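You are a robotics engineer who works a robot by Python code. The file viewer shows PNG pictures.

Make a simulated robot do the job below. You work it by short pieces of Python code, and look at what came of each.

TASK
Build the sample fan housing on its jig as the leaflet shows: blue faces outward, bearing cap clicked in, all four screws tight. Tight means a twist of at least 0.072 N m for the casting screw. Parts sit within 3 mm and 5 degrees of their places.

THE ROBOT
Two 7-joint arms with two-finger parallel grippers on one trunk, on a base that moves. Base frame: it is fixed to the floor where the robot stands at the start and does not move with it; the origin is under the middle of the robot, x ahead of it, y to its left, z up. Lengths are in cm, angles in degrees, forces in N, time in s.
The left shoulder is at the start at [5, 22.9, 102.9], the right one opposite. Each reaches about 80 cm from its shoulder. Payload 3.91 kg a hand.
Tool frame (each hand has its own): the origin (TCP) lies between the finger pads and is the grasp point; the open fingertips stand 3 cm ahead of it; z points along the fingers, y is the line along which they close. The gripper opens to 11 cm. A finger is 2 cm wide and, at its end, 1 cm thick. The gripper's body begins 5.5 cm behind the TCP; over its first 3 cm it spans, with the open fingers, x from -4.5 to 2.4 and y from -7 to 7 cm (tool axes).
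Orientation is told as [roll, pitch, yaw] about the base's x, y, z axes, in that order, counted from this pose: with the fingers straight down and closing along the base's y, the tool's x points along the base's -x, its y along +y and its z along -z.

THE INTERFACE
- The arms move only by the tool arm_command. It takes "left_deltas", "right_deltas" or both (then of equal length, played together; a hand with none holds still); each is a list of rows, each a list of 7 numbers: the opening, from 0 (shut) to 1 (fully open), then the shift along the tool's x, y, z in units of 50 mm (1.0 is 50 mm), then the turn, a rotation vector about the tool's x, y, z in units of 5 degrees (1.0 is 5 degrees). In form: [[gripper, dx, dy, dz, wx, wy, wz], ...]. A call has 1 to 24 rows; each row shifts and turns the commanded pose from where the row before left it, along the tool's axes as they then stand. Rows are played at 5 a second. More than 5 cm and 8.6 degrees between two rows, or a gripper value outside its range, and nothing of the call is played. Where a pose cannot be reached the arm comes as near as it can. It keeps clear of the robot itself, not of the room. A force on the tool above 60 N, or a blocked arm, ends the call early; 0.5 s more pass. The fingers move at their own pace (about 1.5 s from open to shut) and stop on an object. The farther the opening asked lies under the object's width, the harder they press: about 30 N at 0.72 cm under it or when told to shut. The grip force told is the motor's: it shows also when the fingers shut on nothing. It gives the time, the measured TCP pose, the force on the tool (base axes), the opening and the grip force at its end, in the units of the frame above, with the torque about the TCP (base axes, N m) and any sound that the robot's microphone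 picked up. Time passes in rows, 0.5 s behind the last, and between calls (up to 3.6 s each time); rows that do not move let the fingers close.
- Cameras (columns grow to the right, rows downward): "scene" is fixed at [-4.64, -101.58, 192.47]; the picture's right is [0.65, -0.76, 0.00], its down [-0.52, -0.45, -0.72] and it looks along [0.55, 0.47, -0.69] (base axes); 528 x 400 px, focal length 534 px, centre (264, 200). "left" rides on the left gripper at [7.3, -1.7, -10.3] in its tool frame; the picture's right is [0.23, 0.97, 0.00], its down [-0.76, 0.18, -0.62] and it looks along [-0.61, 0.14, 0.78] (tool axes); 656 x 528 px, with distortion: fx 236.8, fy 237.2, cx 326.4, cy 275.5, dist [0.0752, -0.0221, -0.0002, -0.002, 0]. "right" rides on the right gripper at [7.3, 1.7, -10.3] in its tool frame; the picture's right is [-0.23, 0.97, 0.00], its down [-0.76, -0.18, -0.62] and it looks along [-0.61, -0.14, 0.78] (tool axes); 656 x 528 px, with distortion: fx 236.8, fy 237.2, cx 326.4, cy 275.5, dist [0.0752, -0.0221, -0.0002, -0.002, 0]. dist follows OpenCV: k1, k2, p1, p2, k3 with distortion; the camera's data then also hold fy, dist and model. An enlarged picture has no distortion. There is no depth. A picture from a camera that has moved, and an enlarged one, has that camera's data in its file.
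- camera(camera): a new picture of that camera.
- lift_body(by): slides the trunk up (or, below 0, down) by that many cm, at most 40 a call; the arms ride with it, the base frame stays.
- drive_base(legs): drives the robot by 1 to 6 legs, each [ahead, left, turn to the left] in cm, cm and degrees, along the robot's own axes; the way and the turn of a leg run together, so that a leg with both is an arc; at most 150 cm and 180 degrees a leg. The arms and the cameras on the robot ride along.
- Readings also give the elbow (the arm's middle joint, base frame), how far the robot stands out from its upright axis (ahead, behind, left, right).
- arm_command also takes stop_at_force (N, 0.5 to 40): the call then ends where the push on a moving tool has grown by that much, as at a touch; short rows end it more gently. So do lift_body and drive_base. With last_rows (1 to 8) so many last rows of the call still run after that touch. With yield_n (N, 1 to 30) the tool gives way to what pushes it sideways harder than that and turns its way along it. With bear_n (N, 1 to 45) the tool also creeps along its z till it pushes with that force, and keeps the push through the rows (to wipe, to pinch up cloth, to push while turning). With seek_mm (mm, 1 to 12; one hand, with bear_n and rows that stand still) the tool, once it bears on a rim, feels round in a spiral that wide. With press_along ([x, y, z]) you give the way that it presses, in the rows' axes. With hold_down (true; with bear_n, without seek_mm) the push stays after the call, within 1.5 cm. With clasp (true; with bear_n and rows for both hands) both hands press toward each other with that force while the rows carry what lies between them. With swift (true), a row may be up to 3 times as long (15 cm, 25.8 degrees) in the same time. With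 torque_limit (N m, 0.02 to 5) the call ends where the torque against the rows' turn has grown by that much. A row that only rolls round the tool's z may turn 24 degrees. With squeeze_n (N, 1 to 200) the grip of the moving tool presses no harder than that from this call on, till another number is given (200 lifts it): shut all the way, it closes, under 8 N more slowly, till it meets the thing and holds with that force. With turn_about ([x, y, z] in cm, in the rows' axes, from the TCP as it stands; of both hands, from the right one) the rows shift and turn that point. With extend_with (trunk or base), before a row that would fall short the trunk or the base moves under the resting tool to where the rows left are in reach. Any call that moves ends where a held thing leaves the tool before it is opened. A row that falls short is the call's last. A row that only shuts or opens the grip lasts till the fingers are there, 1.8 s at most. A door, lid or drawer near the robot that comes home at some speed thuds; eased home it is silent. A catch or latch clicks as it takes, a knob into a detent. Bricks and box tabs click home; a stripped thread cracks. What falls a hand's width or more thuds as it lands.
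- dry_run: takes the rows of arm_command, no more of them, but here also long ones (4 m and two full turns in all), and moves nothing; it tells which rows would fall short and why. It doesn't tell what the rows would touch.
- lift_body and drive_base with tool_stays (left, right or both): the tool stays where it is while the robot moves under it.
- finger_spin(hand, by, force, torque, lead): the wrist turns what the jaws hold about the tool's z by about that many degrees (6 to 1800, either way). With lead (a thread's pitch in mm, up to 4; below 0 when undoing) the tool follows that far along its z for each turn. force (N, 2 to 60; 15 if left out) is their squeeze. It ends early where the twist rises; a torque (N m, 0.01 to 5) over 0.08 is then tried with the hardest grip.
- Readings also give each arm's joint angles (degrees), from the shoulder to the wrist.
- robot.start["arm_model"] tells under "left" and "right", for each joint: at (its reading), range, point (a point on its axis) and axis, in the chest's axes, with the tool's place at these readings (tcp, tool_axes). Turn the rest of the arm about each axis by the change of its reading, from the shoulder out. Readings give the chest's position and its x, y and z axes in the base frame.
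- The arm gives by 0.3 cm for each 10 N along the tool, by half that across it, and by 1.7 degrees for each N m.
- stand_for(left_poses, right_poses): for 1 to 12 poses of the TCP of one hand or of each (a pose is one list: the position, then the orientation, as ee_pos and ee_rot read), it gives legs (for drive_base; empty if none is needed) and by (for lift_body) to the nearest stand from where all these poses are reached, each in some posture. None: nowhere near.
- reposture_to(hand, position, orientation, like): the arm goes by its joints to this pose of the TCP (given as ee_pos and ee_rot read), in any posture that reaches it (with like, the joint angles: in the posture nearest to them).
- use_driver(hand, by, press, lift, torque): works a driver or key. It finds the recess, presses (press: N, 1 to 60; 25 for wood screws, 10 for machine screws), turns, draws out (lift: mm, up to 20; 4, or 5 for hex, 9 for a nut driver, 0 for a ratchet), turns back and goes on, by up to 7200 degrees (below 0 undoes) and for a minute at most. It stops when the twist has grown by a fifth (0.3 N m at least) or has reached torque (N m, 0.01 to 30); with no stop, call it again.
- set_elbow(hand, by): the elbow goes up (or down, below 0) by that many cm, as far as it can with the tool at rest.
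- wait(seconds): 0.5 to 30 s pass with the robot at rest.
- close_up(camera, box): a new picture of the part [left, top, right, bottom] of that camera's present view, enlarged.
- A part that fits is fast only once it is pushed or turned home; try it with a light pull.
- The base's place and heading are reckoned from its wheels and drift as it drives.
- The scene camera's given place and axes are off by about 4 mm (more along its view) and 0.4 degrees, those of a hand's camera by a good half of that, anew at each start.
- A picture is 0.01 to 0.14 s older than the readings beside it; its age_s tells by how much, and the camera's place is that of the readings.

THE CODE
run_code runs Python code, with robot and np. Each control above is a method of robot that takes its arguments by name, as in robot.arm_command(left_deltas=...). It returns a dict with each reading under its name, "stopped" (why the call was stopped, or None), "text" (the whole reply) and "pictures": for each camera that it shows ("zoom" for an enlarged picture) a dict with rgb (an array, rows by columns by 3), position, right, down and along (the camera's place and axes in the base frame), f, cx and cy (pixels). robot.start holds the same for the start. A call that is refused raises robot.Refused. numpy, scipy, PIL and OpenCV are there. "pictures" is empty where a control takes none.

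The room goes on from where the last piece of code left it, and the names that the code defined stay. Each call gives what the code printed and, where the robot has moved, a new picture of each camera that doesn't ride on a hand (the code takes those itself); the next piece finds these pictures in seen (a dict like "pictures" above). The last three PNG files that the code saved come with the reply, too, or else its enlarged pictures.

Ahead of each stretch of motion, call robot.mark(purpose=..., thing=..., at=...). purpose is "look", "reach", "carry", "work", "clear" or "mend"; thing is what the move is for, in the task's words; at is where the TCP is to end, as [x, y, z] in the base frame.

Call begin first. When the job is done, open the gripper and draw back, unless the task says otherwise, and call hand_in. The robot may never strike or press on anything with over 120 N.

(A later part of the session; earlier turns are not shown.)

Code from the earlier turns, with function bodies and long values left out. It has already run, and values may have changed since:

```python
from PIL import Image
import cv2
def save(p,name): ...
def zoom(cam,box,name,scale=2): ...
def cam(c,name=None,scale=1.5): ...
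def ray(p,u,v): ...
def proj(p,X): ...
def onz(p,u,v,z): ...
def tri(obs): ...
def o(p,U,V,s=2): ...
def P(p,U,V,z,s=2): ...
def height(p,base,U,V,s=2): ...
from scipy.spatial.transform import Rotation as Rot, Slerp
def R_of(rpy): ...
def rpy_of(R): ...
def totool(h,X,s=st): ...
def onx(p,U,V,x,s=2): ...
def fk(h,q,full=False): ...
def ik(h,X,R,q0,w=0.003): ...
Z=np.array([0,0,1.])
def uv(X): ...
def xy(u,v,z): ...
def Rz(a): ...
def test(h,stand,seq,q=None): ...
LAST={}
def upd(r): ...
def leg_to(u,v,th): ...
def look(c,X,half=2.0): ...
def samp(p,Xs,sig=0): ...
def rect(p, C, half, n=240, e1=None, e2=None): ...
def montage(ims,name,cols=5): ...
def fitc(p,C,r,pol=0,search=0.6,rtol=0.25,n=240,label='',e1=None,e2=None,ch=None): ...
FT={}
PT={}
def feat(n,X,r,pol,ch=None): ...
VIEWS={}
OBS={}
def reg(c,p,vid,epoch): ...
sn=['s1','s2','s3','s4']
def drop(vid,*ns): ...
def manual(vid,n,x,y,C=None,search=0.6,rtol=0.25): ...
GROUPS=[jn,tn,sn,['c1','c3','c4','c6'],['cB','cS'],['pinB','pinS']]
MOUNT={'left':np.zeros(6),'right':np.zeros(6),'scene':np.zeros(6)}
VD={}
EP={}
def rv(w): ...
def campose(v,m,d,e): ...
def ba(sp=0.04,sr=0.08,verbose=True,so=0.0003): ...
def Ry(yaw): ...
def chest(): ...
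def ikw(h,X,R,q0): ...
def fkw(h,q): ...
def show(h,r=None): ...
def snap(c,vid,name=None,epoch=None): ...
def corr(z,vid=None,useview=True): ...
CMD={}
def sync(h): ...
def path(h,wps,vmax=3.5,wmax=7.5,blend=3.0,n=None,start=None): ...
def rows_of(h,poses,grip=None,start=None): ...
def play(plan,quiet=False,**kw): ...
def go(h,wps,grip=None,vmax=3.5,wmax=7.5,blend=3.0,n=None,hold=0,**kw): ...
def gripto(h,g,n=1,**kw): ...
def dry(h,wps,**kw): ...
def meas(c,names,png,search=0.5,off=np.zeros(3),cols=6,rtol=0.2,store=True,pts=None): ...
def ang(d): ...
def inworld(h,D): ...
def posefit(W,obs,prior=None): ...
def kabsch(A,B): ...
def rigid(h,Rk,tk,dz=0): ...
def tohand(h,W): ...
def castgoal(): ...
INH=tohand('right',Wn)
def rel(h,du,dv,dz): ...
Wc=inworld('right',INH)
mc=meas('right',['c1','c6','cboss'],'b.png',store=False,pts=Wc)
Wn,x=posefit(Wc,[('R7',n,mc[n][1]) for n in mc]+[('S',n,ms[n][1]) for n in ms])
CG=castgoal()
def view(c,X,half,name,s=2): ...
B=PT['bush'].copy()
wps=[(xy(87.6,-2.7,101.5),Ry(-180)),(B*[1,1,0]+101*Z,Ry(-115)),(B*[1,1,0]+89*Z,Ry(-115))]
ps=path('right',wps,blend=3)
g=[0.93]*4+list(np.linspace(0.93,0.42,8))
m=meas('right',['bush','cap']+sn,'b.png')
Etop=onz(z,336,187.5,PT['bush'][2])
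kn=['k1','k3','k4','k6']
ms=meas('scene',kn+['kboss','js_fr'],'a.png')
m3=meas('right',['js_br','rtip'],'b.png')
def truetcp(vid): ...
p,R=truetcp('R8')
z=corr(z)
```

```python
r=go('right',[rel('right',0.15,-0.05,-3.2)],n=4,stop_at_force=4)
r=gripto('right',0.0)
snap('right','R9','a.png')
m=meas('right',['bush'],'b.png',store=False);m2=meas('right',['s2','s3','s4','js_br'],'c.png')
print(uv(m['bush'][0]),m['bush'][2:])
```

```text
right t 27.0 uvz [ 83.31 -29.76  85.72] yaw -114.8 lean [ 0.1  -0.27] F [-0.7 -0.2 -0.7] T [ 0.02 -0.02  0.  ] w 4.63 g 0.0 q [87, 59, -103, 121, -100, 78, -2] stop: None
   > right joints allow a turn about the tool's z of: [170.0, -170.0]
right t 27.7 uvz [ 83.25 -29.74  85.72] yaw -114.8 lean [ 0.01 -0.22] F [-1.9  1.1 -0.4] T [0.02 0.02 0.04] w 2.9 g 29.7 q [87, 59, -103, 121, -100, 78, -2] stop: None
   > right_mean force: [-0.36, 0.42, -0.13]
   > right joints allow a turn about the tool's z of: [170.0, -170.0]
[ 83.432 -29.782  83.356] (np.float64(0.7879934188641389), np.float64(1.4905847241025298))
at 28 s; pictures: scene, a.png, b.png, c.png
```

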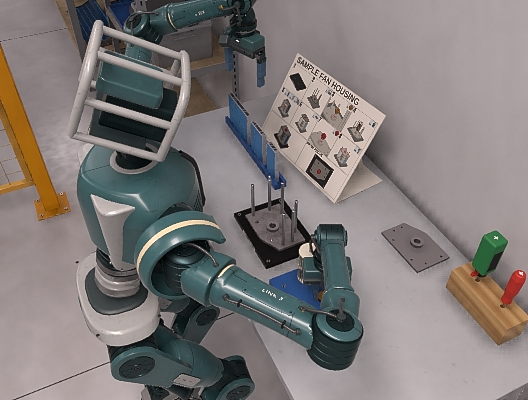

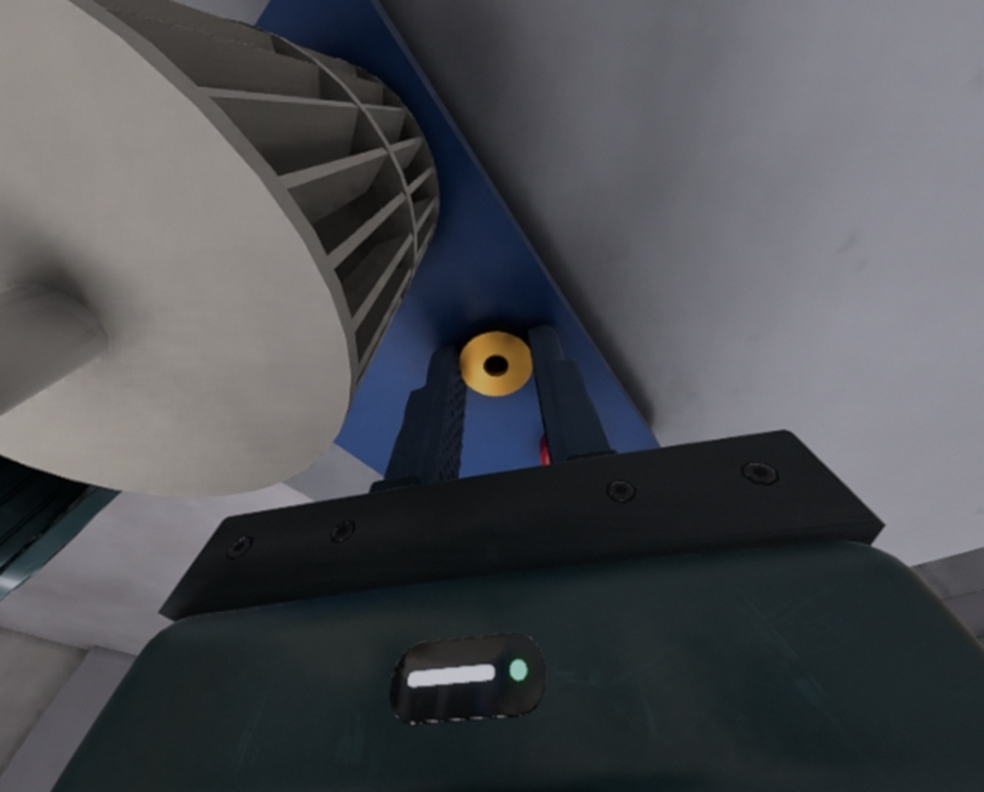

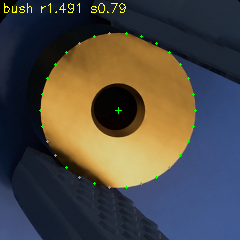

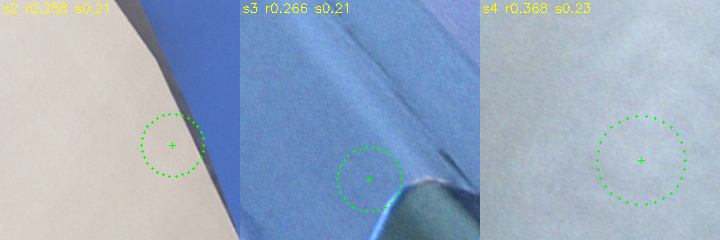

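```python
BH=tohand('right',{'bush':m['bush'][0]});print(BH)
K=PT['kboss'].copy()
robot.mark(purpose='carry',thing='bush',at=(K+3.1*Z).tolist())
p0=CMD['right'][0]
wps=[(p0*[1,1,0]+96*Z,Ry(-115)),(p0*[1,1,0]+102.5*Z,Ry(-122)),(K*[1,1,0]+102.5*Z,Ry(-180)),(K*[1,1,0]+91*Z,Ry(-180))]
r=go('right',wps,vmax=3.8,blend=3)
snap('right','R10','a.png')
m2=meas('right',['js_bl','js_br','s1','k1','k6'],'b.png');ba(sp=0.06,sr=0.1,verbose=1)
m=meas('right',['bush','kboss'],'c.png',store=False,pts=dict(inworld('right',BH),kboss=PT['kboss']))
p,R=truetcp('R10');print(uv(p),np.degrees(uv(R[:,2])))
print(uv(m['bush'][0]),m['bush'][2:],uv(m['kboss'][0]),uv(PT['kboss']))
```

```text
{'bush': array([0.046, 0.18 , 2.364])}
right t 31.6 uvz [82.77 -2.41 91.16] yaw 179.9 lean [-0.  -0.1] F [ 0.1 -0.2 -0.6] T [-0.03 -0.01 -0.01] w 2.9 g 30.9 q [98, 8, -103, 101, -84, 77, 92] stop: None
   > right joints allow a turn about the tool's z of: [80.0, -260.0]
mount left [-0.086 -0.031  0.002  0.154 -0.081  0.07 ] +- [0.06 0.09 0.09 0.08 0.08 0.08]
mount right [-0.299 -0.048 -0.084 -0.051  0.153 -0.149] +- [0.03 0.07 0.09 0.05 0.06 0.06]
mount scene [-0.286  0.438  0.3    0.106 -0.162  0.024] +- [0.13 0.13 0.15 0.04 0.05 0.05]
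R10 [ 0.091  0.022 -0.038  0.06  -0.029 -0.014] rms 0.001 worst s1 0.002
{} cost 21.7
[82.84  -2.35  91.122] [  0.002  -0.033 -57.296]
[82.761 -2.551 88.796] (np.float64(0.3493443963096133), np.float64(1.503541546022686)) [82.637 -2.751 83.357] [82.633 -2.752 83.357]
at 32 s; pictures: scene, a.png, b.png, c.png
```

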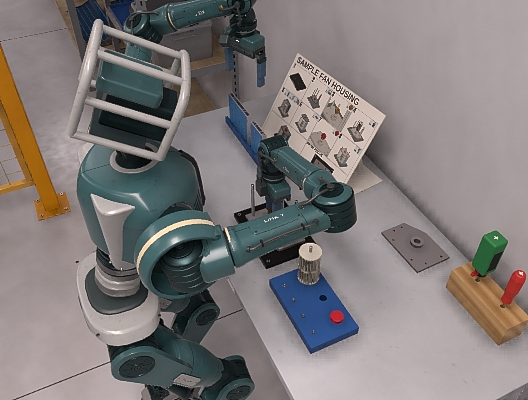

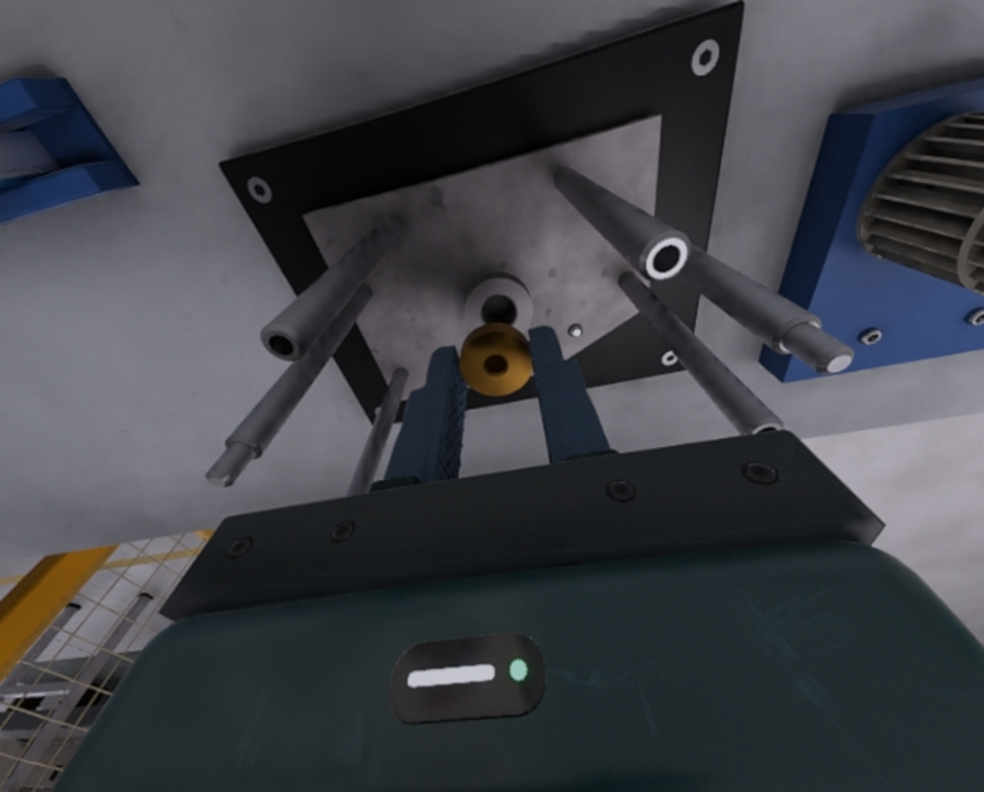

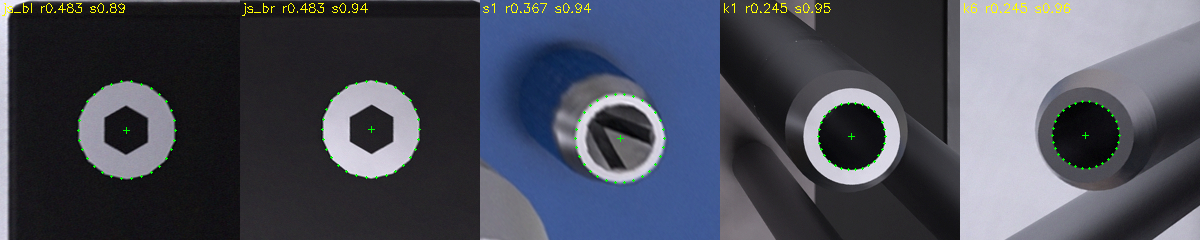

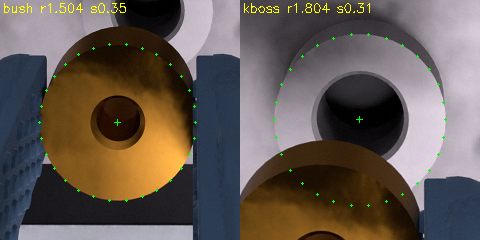

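```python
ims=[]
for y in(-5.6,5.6):
    X=p+R@np.array([2.25,y,-5.5]);z=corr(look('right',X,1.5));im=rect(z,X,1.2,360);cv2.drawMarker(im,(180,180),(0,255,0),cv2.MARKER_CROSS,10);ims.append(im)
montage(ims,'a.png')
cam('left','b.png')
z=view('scene',m['bush'][0],7,'c.png')
```

```text
at 32 s; pictures: a.png, b.png, c.png
```

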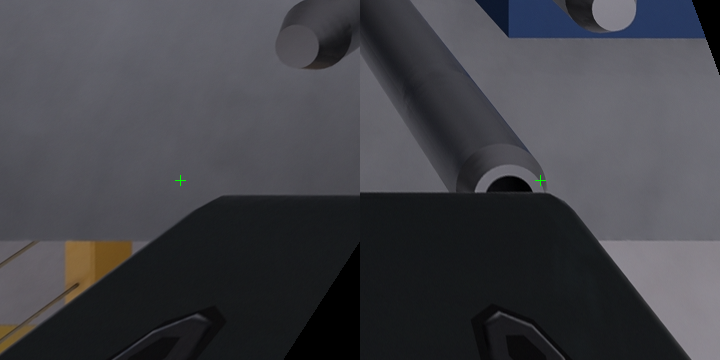

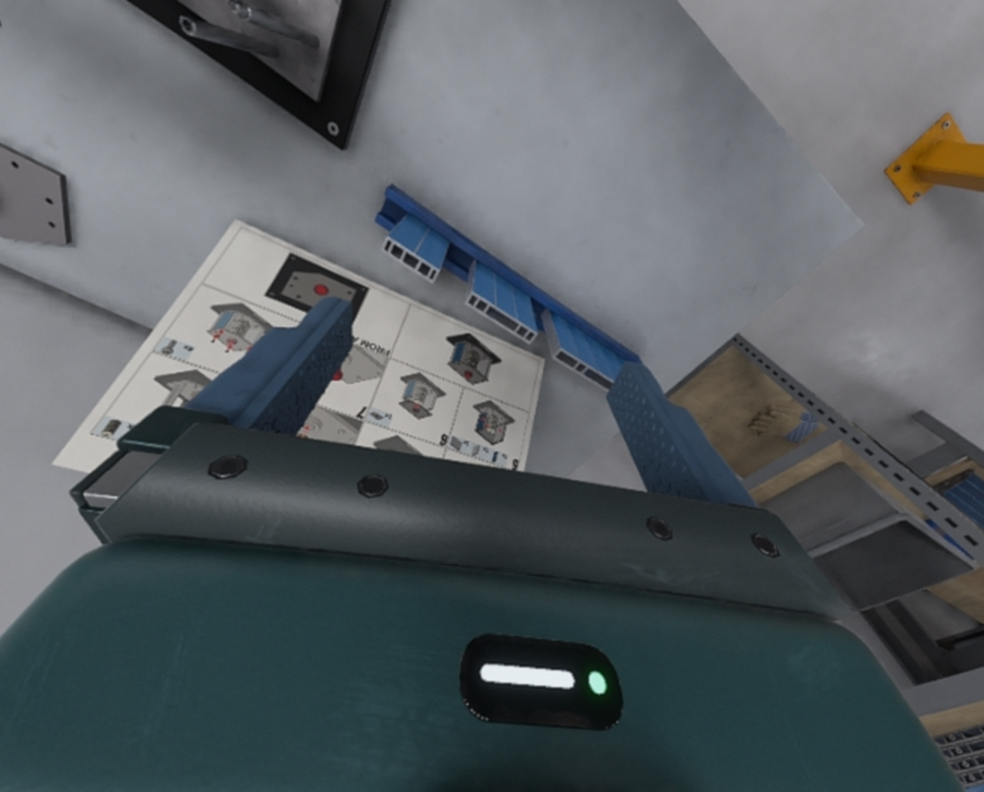

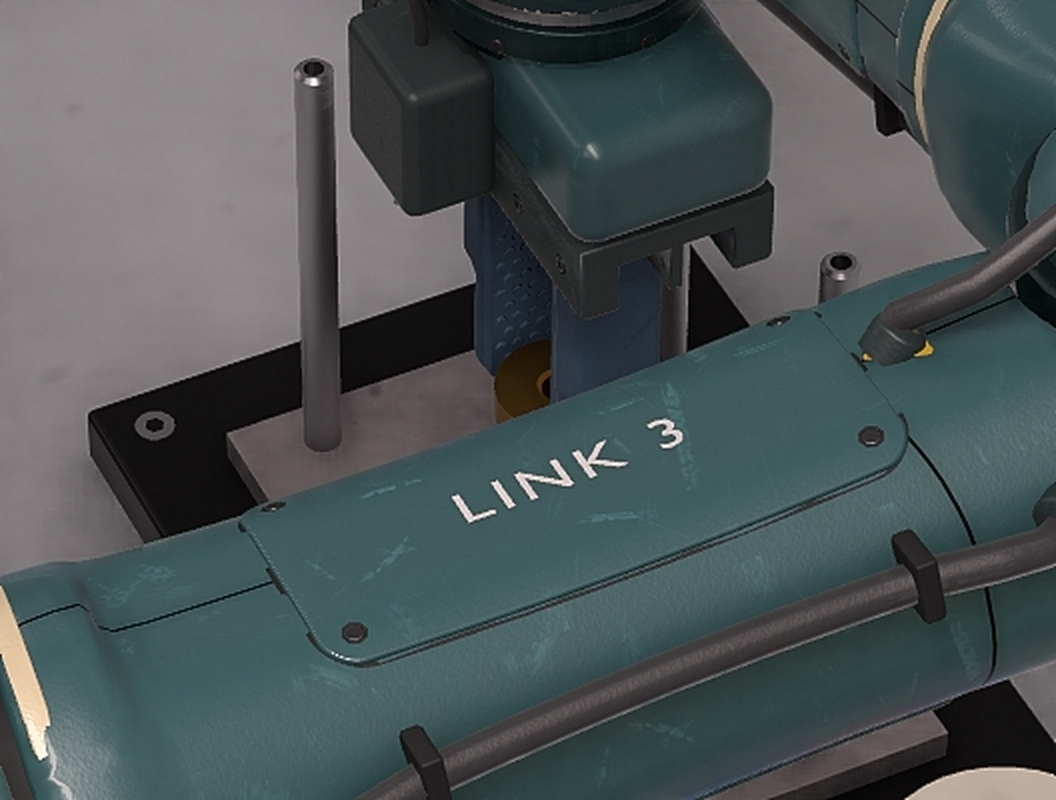

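```python
BH=tohand('right',{'bush':m['bush'][0]})
r=go('right',[rel('right',-0.126,-0.2,-2.6)],n=4,stop_at_force=4)
def bushcheck(vid):
    global m
    snap('right',vid,'a.png')
    meas('right',['js_bl','js_br','s1','k1','k6'],'b.png');ba(sp=0.06,sr=0.1,verbose=1)
    p,R=truetcp(vid)
    m=meas('right',['bush'],'c.png',store=False,pts={'bush':p+R@np.array([0.05,0.19,2.364])})
    print(uv(p),np.degrees(uv(R[:,2])))
    print(uv(m['bush'][0]-PT['kboss']),m['bush'][2:])
FT['bush']=(1.5,1,(1,0,-1))
bushcheck('R11')
```

```text
right t 33.0 uvz [82.46 -2.74 88.32] yaw 179.9 lean [-0.1 -0.1] F [-0.2 -0.1 -0.9] T [ 0.03 -0.01  0.02] w 2.9 g 30.0 q [95, 8, -105, 102, -88, 75, 92] stop: None
   > right joints allow a turn about the tool's z of: [80.0, -260.0]
mount left [-0.094 -0.02   0.009  0.15  -0.088  0.079] +- [0.06 0.08 0.09 0.08 0.08 0.08]
mount right [-0.288 -0.045 -0.086 -0.053  0.146 -0.142] +- [0.03 0.07 0.08 0.05 0.06 0.06]
mount scene [-0.296  0.436  0.318  0.111 -0.151  0.033] +- [0.13 0.12 0.15 0.04 0.05 0.05]
R11 [-0.095  0.    -0.028  0.02   0.035  0.035] rms 0.001 worst js_bl 0.001
{} cost 23.8
[82.375 -2.773 88.292] [ -0.14   -0.096 -57.296]
[-0.207 -0.106  2.561] (np.float64(0.6172012188791354), np.float64(1.5091870743779805))
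at 33 s; pictures: scene, a.png, b.png, c.png
```

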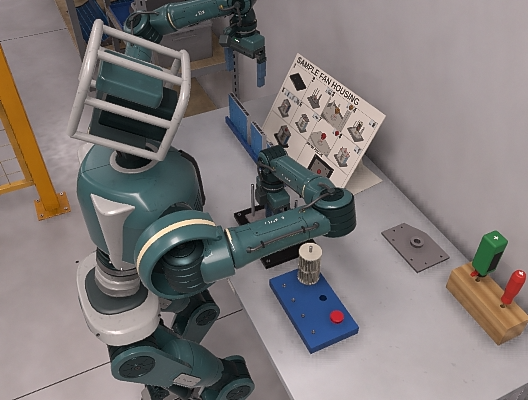

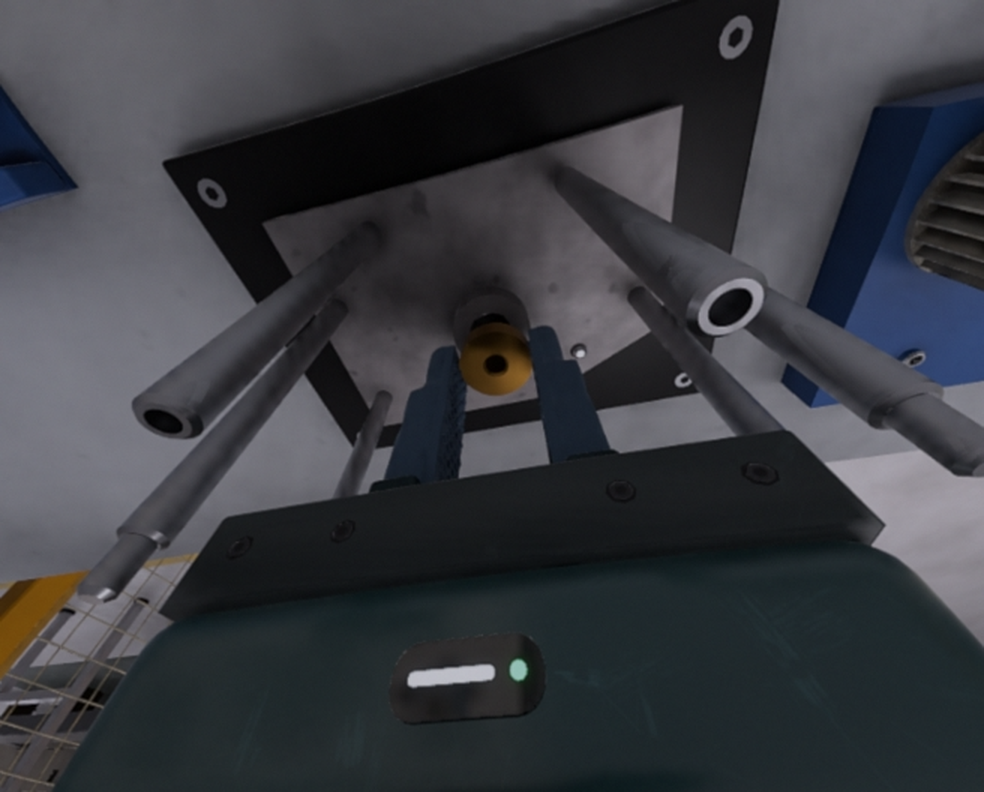

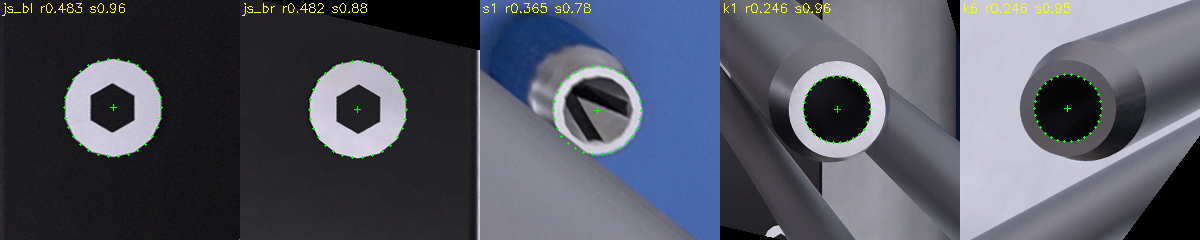

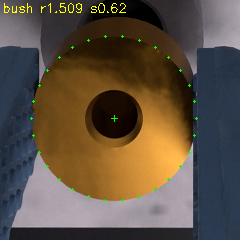

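```python
rr=robot.camera(camera='right');print(rr.keys());print(rr['text'])
print(LAST['text'])
for v,W in VIEWS.items():
    if W['cam']!='scene': print(v,(W['tR'].T@(W['pos']-W['tp'])),uv(VD.get(v,np.zeros(6))[:3]))
print(rr['pictures']['right']['position'],VIEWS['R11']['pos'],rr['pictures']['right']['age_s'])
```

```text
dict_keys(['stopped', 'text', 'taken', 'pictures'])
taken
clock: 33.0
left_ee_pos: [89.37, -13.12, 117.98]
left_ee_rot: [-0.2, 0.0, -3.8]
left_force: [-0.1, -0.4, 1.2]
left_ft_torque: [-0.02, -0.01, 0.0]
left_width: 11.0
left_grip_force: 0.1
left_joint angles: [134.0, 56.2, -103.5, 96.0, -62.9, 110.3, -118.1]
left_elbow: [76.12, 11.51, 125.22]
right_ee_pos: [74.47, -35.52, 88.32]
right_ee_rot: [0.1, -0.1, 156.3]
right_force: [-0.2, 0.0, -0.9]
right_ft_torque: [0.02, -0.02, 0.02]
right_width: 2.9
right_grip_force: 30.0
right_joint angles: [95.3, 7.9, -105.4, 101.7, -87.7, 74.8, 92.5]
right_elbow: [62.31, -61.89, 115.13]
right joints allow a turn about the tool's z of: [80.0, -260.0]
trunk travel left (down, up): [-34.9, 15.4]
robot x, y, heading: [39.46, -24.21, -24.1]
stands out: [46.5, 29.5, 54.3, 30.8]
chest position: [39.65, -24.17, 112.95]
chest axes: [[0.9141, -0.4055, -0.0001], [0.4055, 0.9141, 0.0], [0.0001, 0.0, 1.0]]
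L1 [  7.052  -1.74  -10.373] [-0.004  0.03   0.001]
R1 [  7.207   1.696 -10.22 ] [-0.022 -0.004  0.062]
R2 [  7.184   1.799 -10.415] [-0.037  0.033 -0.052]
R3 [  7.219   1.776 -10.395] [ 0.032  0.043 -0.051]
R4 [  7.231   1.75  -10.385] [0. 0. 0.]
R5 [  7.435   1.816 -10.401] [-0.025  0.055 -0.03 ]
L2 [  7.364  -1.577 -10.275] [ 0.021 -0.04  -0.004]
R6 [  7.258   1.722 -10.237] [0.022 0.017 0.021]
R7 [  7.278   1.818 -10.264] [ 0.043 -0.048  0.067]
R8 [  7.363   1.764 -10.2  ] [-0.037 -0.111  0.049]
R9 [  7.285   1.85  -10.112] [0. 0. 0.]
R10 [  7.228   1.88  -10.267] [ 0.095  0.064 -0.034]
R11 [  7.403   1.773 -10.31 ] [-0.087 -0.038 -0.028]
[ 80.56 -40.11  98.62] [ 80.56 -40.11  98.62] 0.036
at 33 s; pictures: none, as the robot has not moved
```

```python
CO={'left':np.array([7.3,-1.7,-10.3]),'right':np.array([7.3,1.7,-10.3])}
RC={}
for h in CO:
    RC[h]=Rot.from_matrix(np.array([W['tR'].T@W['R'] for W in VIEWS.values() if W['cam']==h])).mean().as_matrix();print(RC[h].T)
def truetcp(vid):
    W=VIEWS[vid];p,R=campose(W,np.zeros(6),VD.get(vid,np.zeros(6)),EP.get(W['epoch']))
    Rt=R@RC[W['cam']].T;return p-Rt@CO[W['cam']],Rt
for v,c in dict(R2=(103.17,-38.44,108),R3=(103.105,-38.638,90.75),R5=(87.55,-2.8,95),R6=(87.35,-2.63,93.78),R7=(87.365,-2.645,92.2),R8=uv(B)*[1,1,0]+[0,0,89],R10=(82.654,-2.743,91),R11=(82.528,-2.943,88.4)).items():
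    p,R=truetcp(v);W=VIEWS[v];print(v,uv(p)-np.array(c),'reading-true',uv(W['tp']-p),'camreading-true',uv(W['pos']-W['R']@RC['right'].T@CO['right']-p))
```

```text
[[ 0.228  0.974  0.001]
 [-0.761  0.179 -0.623]
 [-0.607  0.141  0.782]]
[[-0.228  0.974  0.001]
 [-0.762 -0.178 -0.623]
 [-0.606 -0.143  0.782]]
R2 [ 0.088 -0.074  0.016] reading-true [-0.066  0.094 -0.076] camreading-true [ 0.037 -0.032  0.053]
R3 [ 0.047 -0.158 -0.117] reading-true [-0.073  0.01  -0.033] camreading-true [-0.032 -0.043  0.051]
R5 [ 0.053 -0.218 -0.039] reading-true [-0.098  0.053 -0.081] camreading-true [ 0.025 -0.055  0.031]
R6 [ 0.039 -0.188  0.018] reading-true [ 0.016 -0.016  0.042] camreading-true [-0.021 -0.017 -0.021]
R7 [-0.001 -0.116  0.039] reading-true [-0.009  0.166 -0.039] camreading-true [-0.043  0.048 -0.067]
R8 [-0.09   0.065 -0.152] reading-true [-0.06   0.09   0.052] camreading-true [ 0.037  0.111 -0.049]
R10 [0.123 0.188 0.095] reading-true [-0.012  0.149  0.065] camreading-true [-0.095 -0.064  0.034]
R11 [-0.04   0.072 -0.109] reading-true [-0.026  0.136  0.029] camreading-true [0.087 0.038 0.028]
at 33 s; pictures: none, as the robot has not moved
```

```python
def insert(h,du,dv,dz0,dz,n,force,Rn=None,**kw):
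    p0,R=CMD[h];R=R if Rn is None else Rn
    ps=[(p0+xy(du,dv,-dz0),R)]+[(p0+xy(du,dv,-dz0-(dz-dz0)*(i+1)/n),R) for i in range(n)]
    return play({h:(ps,None)},stop_at_force=force,**kw)
r=insert('right',0.2,0.1,0.1,2.2,7,7)
bushcheck('R12')
```

```text
right t 35.5 uvz [82.79 -2.83 86.45] yaw 179.9 lean [-0.1 -0.1] F [ 0.4  0.7 -0.3] T [0.04 0.03 0.04] w 2.9 g 30.4 q [94, 7, -108, 100, -89, 72, 92] stop: stopped in row 8 (right hand): the force on the tool changed by as much as was asked; the commanded pose now lies on the row's line, as far along as the tool got
   > right joints allow a turn about the tool's z of: [80.0, -260.0]
   > stopped in row 8 (right hand): the force on the tool changed by as much as was asked; the commanded pose now lies on the row's line, as far along as the tool got
mount left [-0.102 -0.016  0.008  0.16  -0.077  0.086] +- [0.06 0.08 0.09 0.08 0.08 0.08]
mount right [-0.287 -0.033 -0.08  -0.024  0.119 -0.147] +- [0.03 0.07 0.08 0.05 0.05 0.06]
mount scene [-0.241  0.461  0.322  0.12  -0.174  0.049] +- [0.13 0.12 0.15 0.04 0.05 0.05]
R12 [ 0.062  0.083 -0.024 -0.248 -0.14  -0.085] rms 0.003 worst js_bl 0.005
{} cost 36.9
[82.709 -2.844 86.45 ] [  0.088  -0.297 -57.295]
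[ 0.028 -0.07   0.709] (np.float64(0.6547109107347182), np.float64(1.509428819980616))
at 35 s; pictures: scene, a.png, b.png, c.png
```

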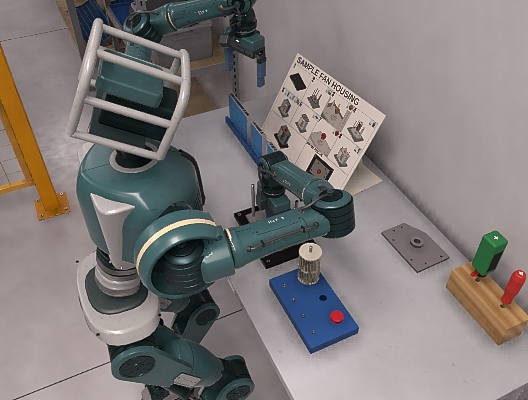

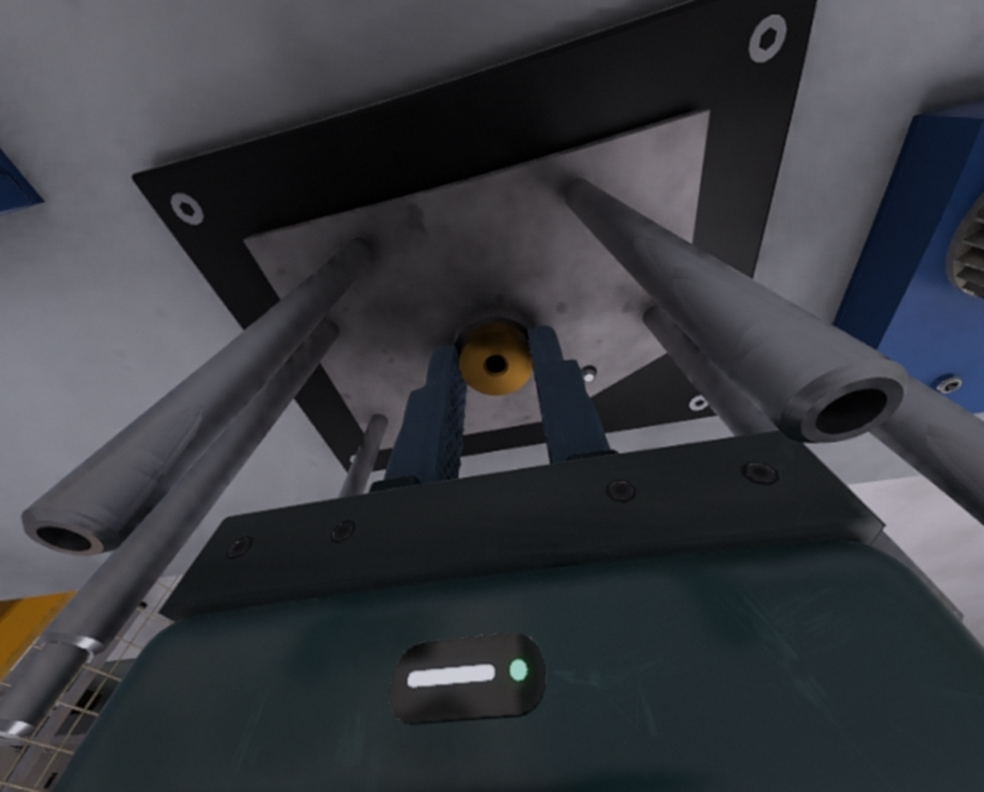

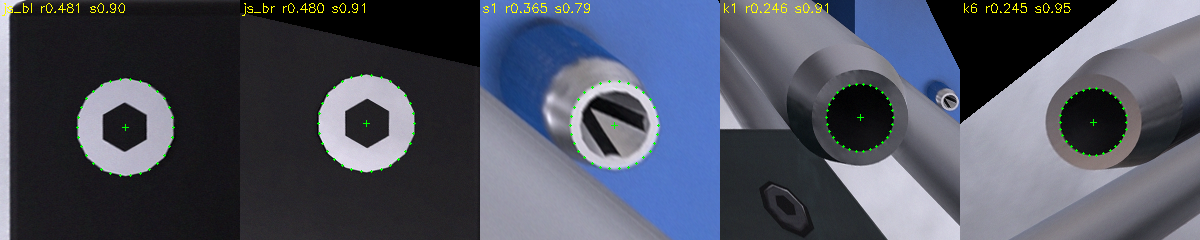

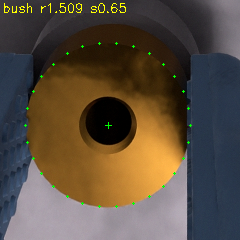

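```python
drop('R12','k1','k6')
BUSHJ=m['bush'][0].copy()
robot.mark(purpose='clear',thing='bush',at=(K*[1,1,0]+101*Z).tolist())
r=gripto('right',0.38)
RT=PT['rtop'].copy()
robot.mark(purpose='reach',thing='fan rotor',at=(RT-0.8*Z).tolist())
p0=CMD['right'][0]
wps=[(p0*[1,1,0]+101.5*Z,Ry(-180)),(RT*[1,1,0]+101*Z,Ry(-180)),(RT*[1,1,0]+97*Z,Ry(-180))]
ps=path('right',wps,blend=2.5)
for p,R in ps: print(uv(p).round(1),end=' ')
r=play({'right':(ps,[0.38]*5+[0.5,0.6,0.7])})
snap('right','R13','a.png')
FT['rtop']=(2.8,1,None)
m=meas('right',['rtop','cap','js_br','js_fr']+sn,'b.png');OBS[('R13','rtop')]=m['rtop'][1]
ms=meas('scene',kn,'c.png',store=False)
ba(sp=0.06,sr=0.1,verbose=1)
for n in ms: print(n,uv(ms[n][0]-PT[n]))
p,R=truetcp('R13');print(uv(p),uv(PT['rtop']),np.degrees(uv(R[:,2])))
```

```text
right t 36.0 uvz [82.79 -2.84 86.44] yaw 179.9 lean [-0.1 -0.1] F [-0.2 -0.3 -1. ] T [-0.   -0.04 -0.02] w 4.19 g 0.0 q [94, 7, -108, 100, -89, 72, 92] stop: None
   > right_mean force: [-0.37, 0.29, 0.0]
   > right joints allow a turn about the tool's z of: [80.0, -260.0]
[82.8 -2.8 88. ] [82.8 -2.8 90.7] [82.8 -2.8 94.1] [82.8 -2.8 97.5] [ 82.8  -3.2 100.6] [ 82.9  -5.7 101.4] [ 82.9  -9.1 101.3] [ 83.  -12.5 101.3] [ 83.1 -15.9 101.2] [ 83.2 -19.3 101.1] [ 83.2 -22.  100.2] [ 83.2 -22.3  98.2] [ 83.2 -22.3  97. ] right t 39.0 uvz [ 83.13 -22.32  96.91] yaw -180.0 lean [0.2 0.2] F [-0.2 -1.1 -0.3] T [ 0.02 -0.   -0.02] w 7.65 g 0.0 q [103, 46, -100, 122, -82, 85, 74] stop: None
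   > right joints allow a turn about the tool's z of: [100.0, -240.0]
mount left [-0.085 -0.016  0.014  0.167 -0.093  0.075] +- [0.06 0.08 0.09 0.08 0.08 0.08]
mount right [-0.298 -0.038 -0.08  -0.042  0.152 -0.15 ] +- [0.03 0.07 0.08 0.05 0.05 0.05]
mount scene [-0.274  0.438  0.318  0.109 -0.163  0.034] +- [0.12 0.12 0.15 0.04 0.05 0.05]
R13 [ 0.     0.003  0.049 -0.051 -0.04   0.106] rms 0.003 worst cap 0.004
{} cost 28.3
k1 [-0.038  0.469  0.017]
k3 [ 0.077 -0.082  0.011]
k4 [ 0.045 -0.085  0.011]
k6 [ 0.058 -0.066  0.006]
[ 83.267 -22.37   96.954] [ 83.253 -22.305  92.364] [  0.272   0.03  -57.295]
at 39 s; pictures: scene, a.png, b.png, c.png
```

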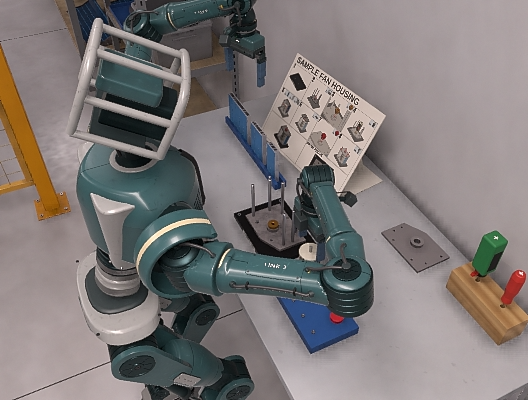

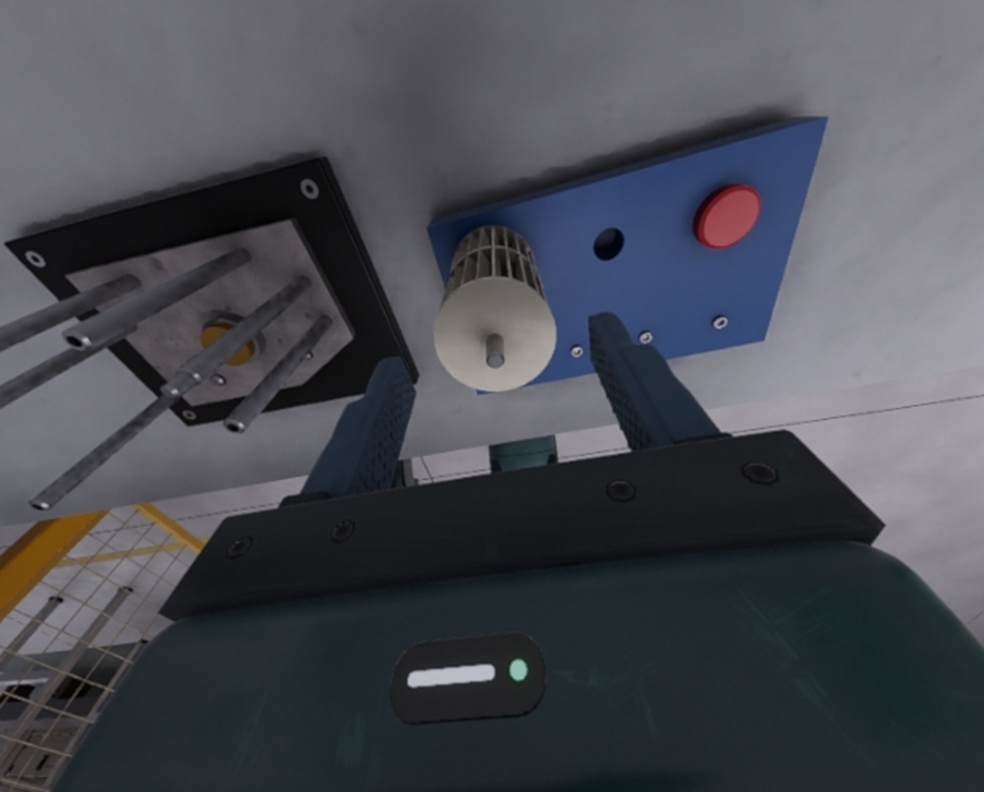

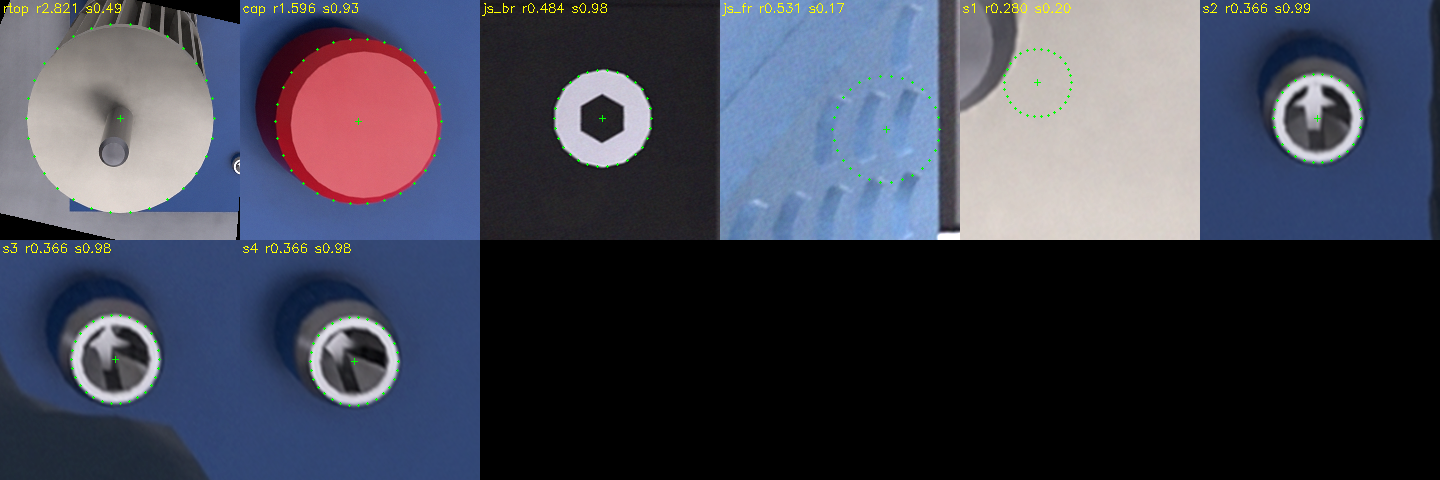

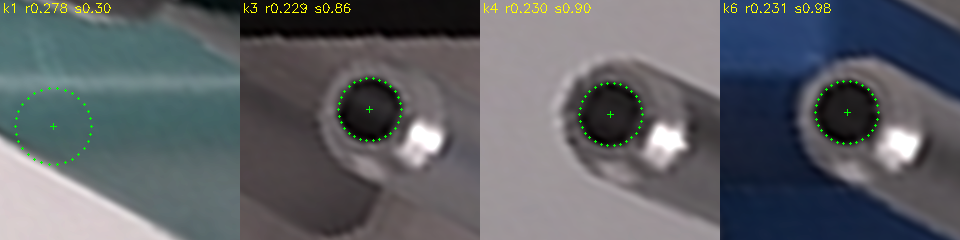

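```python
feat('kbush',PT['kboss']+xy(0.05,-0.08,0.71),1.5,1,(1,0,-1))
ms=meas('scene',['kbush'],'a.png',store=False);mr=meas('right',['kbush'],'b.png',store=False)
def tri2(obs):
    A=np.zeros((3,3));b=np.zeros(3);Q=[]
    for v,ob in obs:
        W=VIEWS[v];p,R=campose(W,MOUNT[W['cam']],VD.get(v,np.zeros(6)),EP.get(W['epoch']));d=R@np.r_[ob,1];d/=np.linalg.norm(d)
        M=np.eye(3)-np.outer(d,d);A+=M;b+=M@p;Q.append((p,M))
    X=np.linalg.solve(A,b);return X,[round(float(np.linalg.norm(M@(X-p))),3) for p,M in Q]
X,e=tri2([('S',ms['kbush'][1]),('R13',mr['kbush'][1])]);print('bush',uv(X),e,uv(ms['kbush'][0]),uv(mr['kbush'][0]),uv(PT['kboss']))
PT['kbush']=(ms['kbush'][0]+mr['kbush'][0])/2
PT['rtip']=PT['rtop']+1.85*Z
mt=meas('right',['rtip'],'b.png',store=False);X,e=tri2([('R8',m3['rtip'][1]),('R13',mt['rtip'][1])]);print('rtip',uv(X),e,uv(mt['rtip'][0]));PT['rtip']=X
r=go('right',[(rel('right',0.0,0.03,-5.1)[0],Ry(-180))],n=4)
r=gripto('right',0.0)
snap('right','R14','c.png')
m=meas('right',['cap','js_br','js_bl']+sn,'b.png');ba(sp=0.06,sr=0.1,verbose=1)
mt=meas('right',['rtip','rtop'],'b.png',store=False)
for n in mt: print(n,uv(mt[n][0]-PT[n]),mt[n][2:])
```

```text
bush [82.717 -2.873 84.162] [0.003, 0.003] [82.755 -2.795 84.075] [82.688 -2.799 84.075] [82.64  -2.753 83.365]
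rtip [ 83.179 -22.294  94.125] [0.003, 0.003] [ 83.228 -22.306  94.214]
right t 40.3 uvz [ 83.19 -22.14  92.05] yaw -180.0 lean [0.2 0.2] F [ 0.5  0.2 -0.2] T [ 0.04 -0.01  0.02] w 7.65 g 0.1 q [99, 46, -105, 122, -89, 80, 75] stop: None
   > right joints allow a turn about the tool's z of: [90.0, -240.0]
right t 41.3 uvz [ 83.19 -22.15  92.02] yaw -180.0 lean [0.2 0.2] F [0.  0.7 0.2] T [-0.01 -0.02  0.01] w 5.53 g 29.9 q [99, 46, -105, 122, -89, 80, 75] stop: None
   > right_mean force: [-0.08, -0.01, 0.12]
   > right joints allow a turn about the tool's z of: [90.0, -240.0]
mount left [-0.096 -0.013  0.022  0.17  -0.087  0.065] +- [0.06 0.08 0.09 0.08 0.08 0.08]
mount right [-0.284 -0.033 -0.087 -0.036  0.161 -0.155] +- [0.03 0.07 0.08 0.04 0.05 0.05]
mount scene [-0.241  0.438  0.364  0.112 -0.171  0.026] +- [0.12 0.12 0.14 0.04 0.05 0.05]
R14 [-0.116 -0.064 -0.014 -0.068  0.013 -0.015] rms 0.002 worst cap 0.002
{} cost 31.9
rtip [ 0.022 -0.016  0.   ] (np.float64(0.9528567208123513), np.float64(0.2996030145545108))
rtop [ 0.132 -0.045  0.   ] (np.float64(0.24863600210708248), np.float64(2.789588537805356))
at 41 s; pictures: scene, a.png, c.png, b.png
```

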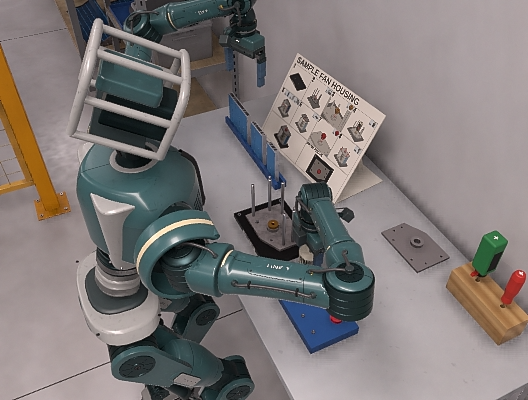

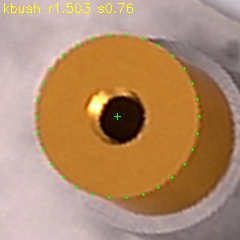

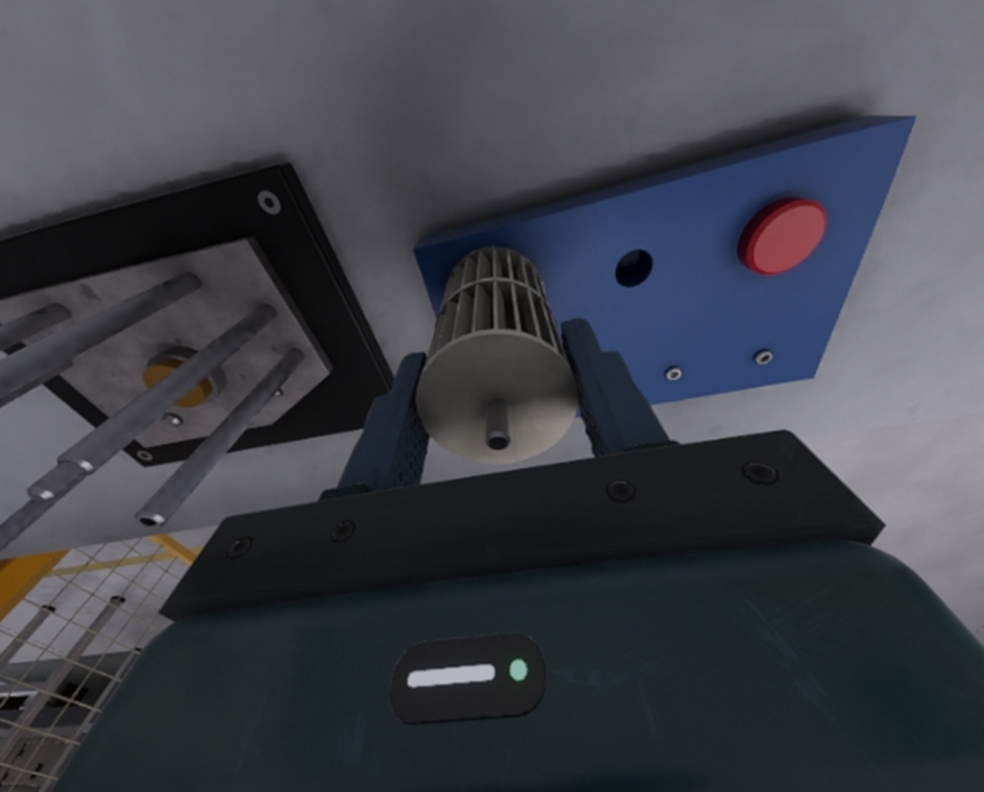

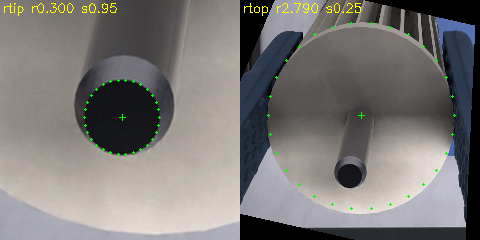

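```python
PT['kbush']=xy(82.717,-2.873,84.162)
p,R=truetcp('R14')
axis0=(PT['rtop']+PT['rtip'])/2
RH={'rtip':R.T@(mt['rtip'][0]-p),'rbot':R.T@(axis0*[1,1,0]+82.58*Z-p),'rlow':R.T@(axis0*[1,1,0]+80.6*Z-p)}
print(RH)
zref=corr(look('right',axis0*[1,1,0]+86*Z,4.5));Xb=p+R@RH['rbot']
imref=rect(zref,Xb,3.6,600);cv2.circle(imref,(300,300),int(2.8/3.6*300),(0,255,0),1)
robot.mark(purpose='carry',thing='fan rotor',at=(PT['kbush']*[1,1,0]+93.6*Z).tolist())
p0=CMD['right'][0];d=(PT['kbush']-axis0)*[1,1,0]
wps=[(p0+16.5*Z,None),(p0+d+16.5*Z,None),(p0+d+4.8*Z,None)]
r=go('right',wps,vmax=3.5,blend=2.5)
def rotcheck(vid):
    global Xl
    snap('right',vid,'a.png')
    meas('right',['js_bl','js_br','js_fr','js_fl','s1','s2'],'b.png');ba(sp=0.06,sr=0.1,verbose=1)
    p,R=truetcp(vid);Xb=p+R@RH['rbot'];Xl=p+R@RH['rlow']
    z=corr(look('right',Xb+3.4*Z,4.5));im=rect(z,Xb,3.6,600);cv2.circle(im,(300,300),int(2.8/3.6*300),(0,255,0),1)
    mt=meas('right',['rtip'],'c.png',store=False,pts={'rtip':p+R@RH['rtip']})
    montage([imref,im],'c.png')
    print('tip moved',uv(mt['rtip'][0]-p-R@RH['rtip']),'tip',uv(mt['rtip'][0]-PT['kbush']),'low',uv(Xl-PT['kbush']))
rotcheck('R15')
```

```text
{'rtip': array([-0.071, -0.022, -2.256]), 'rbot': array([-0.083, -0.022,  9.29 ]), 'rlow': array([-0.089, -0.02 , 11.27 ])}
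right t 44.9 uvz [82.74 -2.89 96.6 ] yaw -180.0 lean [0.2 0.3] F [ 0.5 -0.6 -0.3] T [ 0.   -0.03  0.03] w 5.53 g 29.7 q [105, 9, -101, 102, -77, 79, 90] stop: None
   > right joints allow a turn about the tool's z of: [130.0, -260.0]
mount left [-0.099 -0.014  0.022  0.171 -0.086  0.064] +- [0.06 0.08 0.09 0.08 0.08 0.08]
mount right [-0.285 -0.03  -0.087 -0.035  0.162 -0.157] +- [0.03 0.07 0.08 0.04 0.05 0.05]
mount scene [-0.235  0.44   0.371  0.113 -0.173  0.024] +- [0.12 0.12 0.14 0.04 0.05 0.05]
R15 [0.024 0.032 0.003 0.    0.014 0.003] rms 0.001 worst s1 0.002
{} cost 32.2
tip moved [-0.002  0.003  0.   ] tip [-0.108  0.04  14.6  ] low [-0.088  0.07   1.075]
at 45 s; pictures: scene, a.png, b.png, c.png
```

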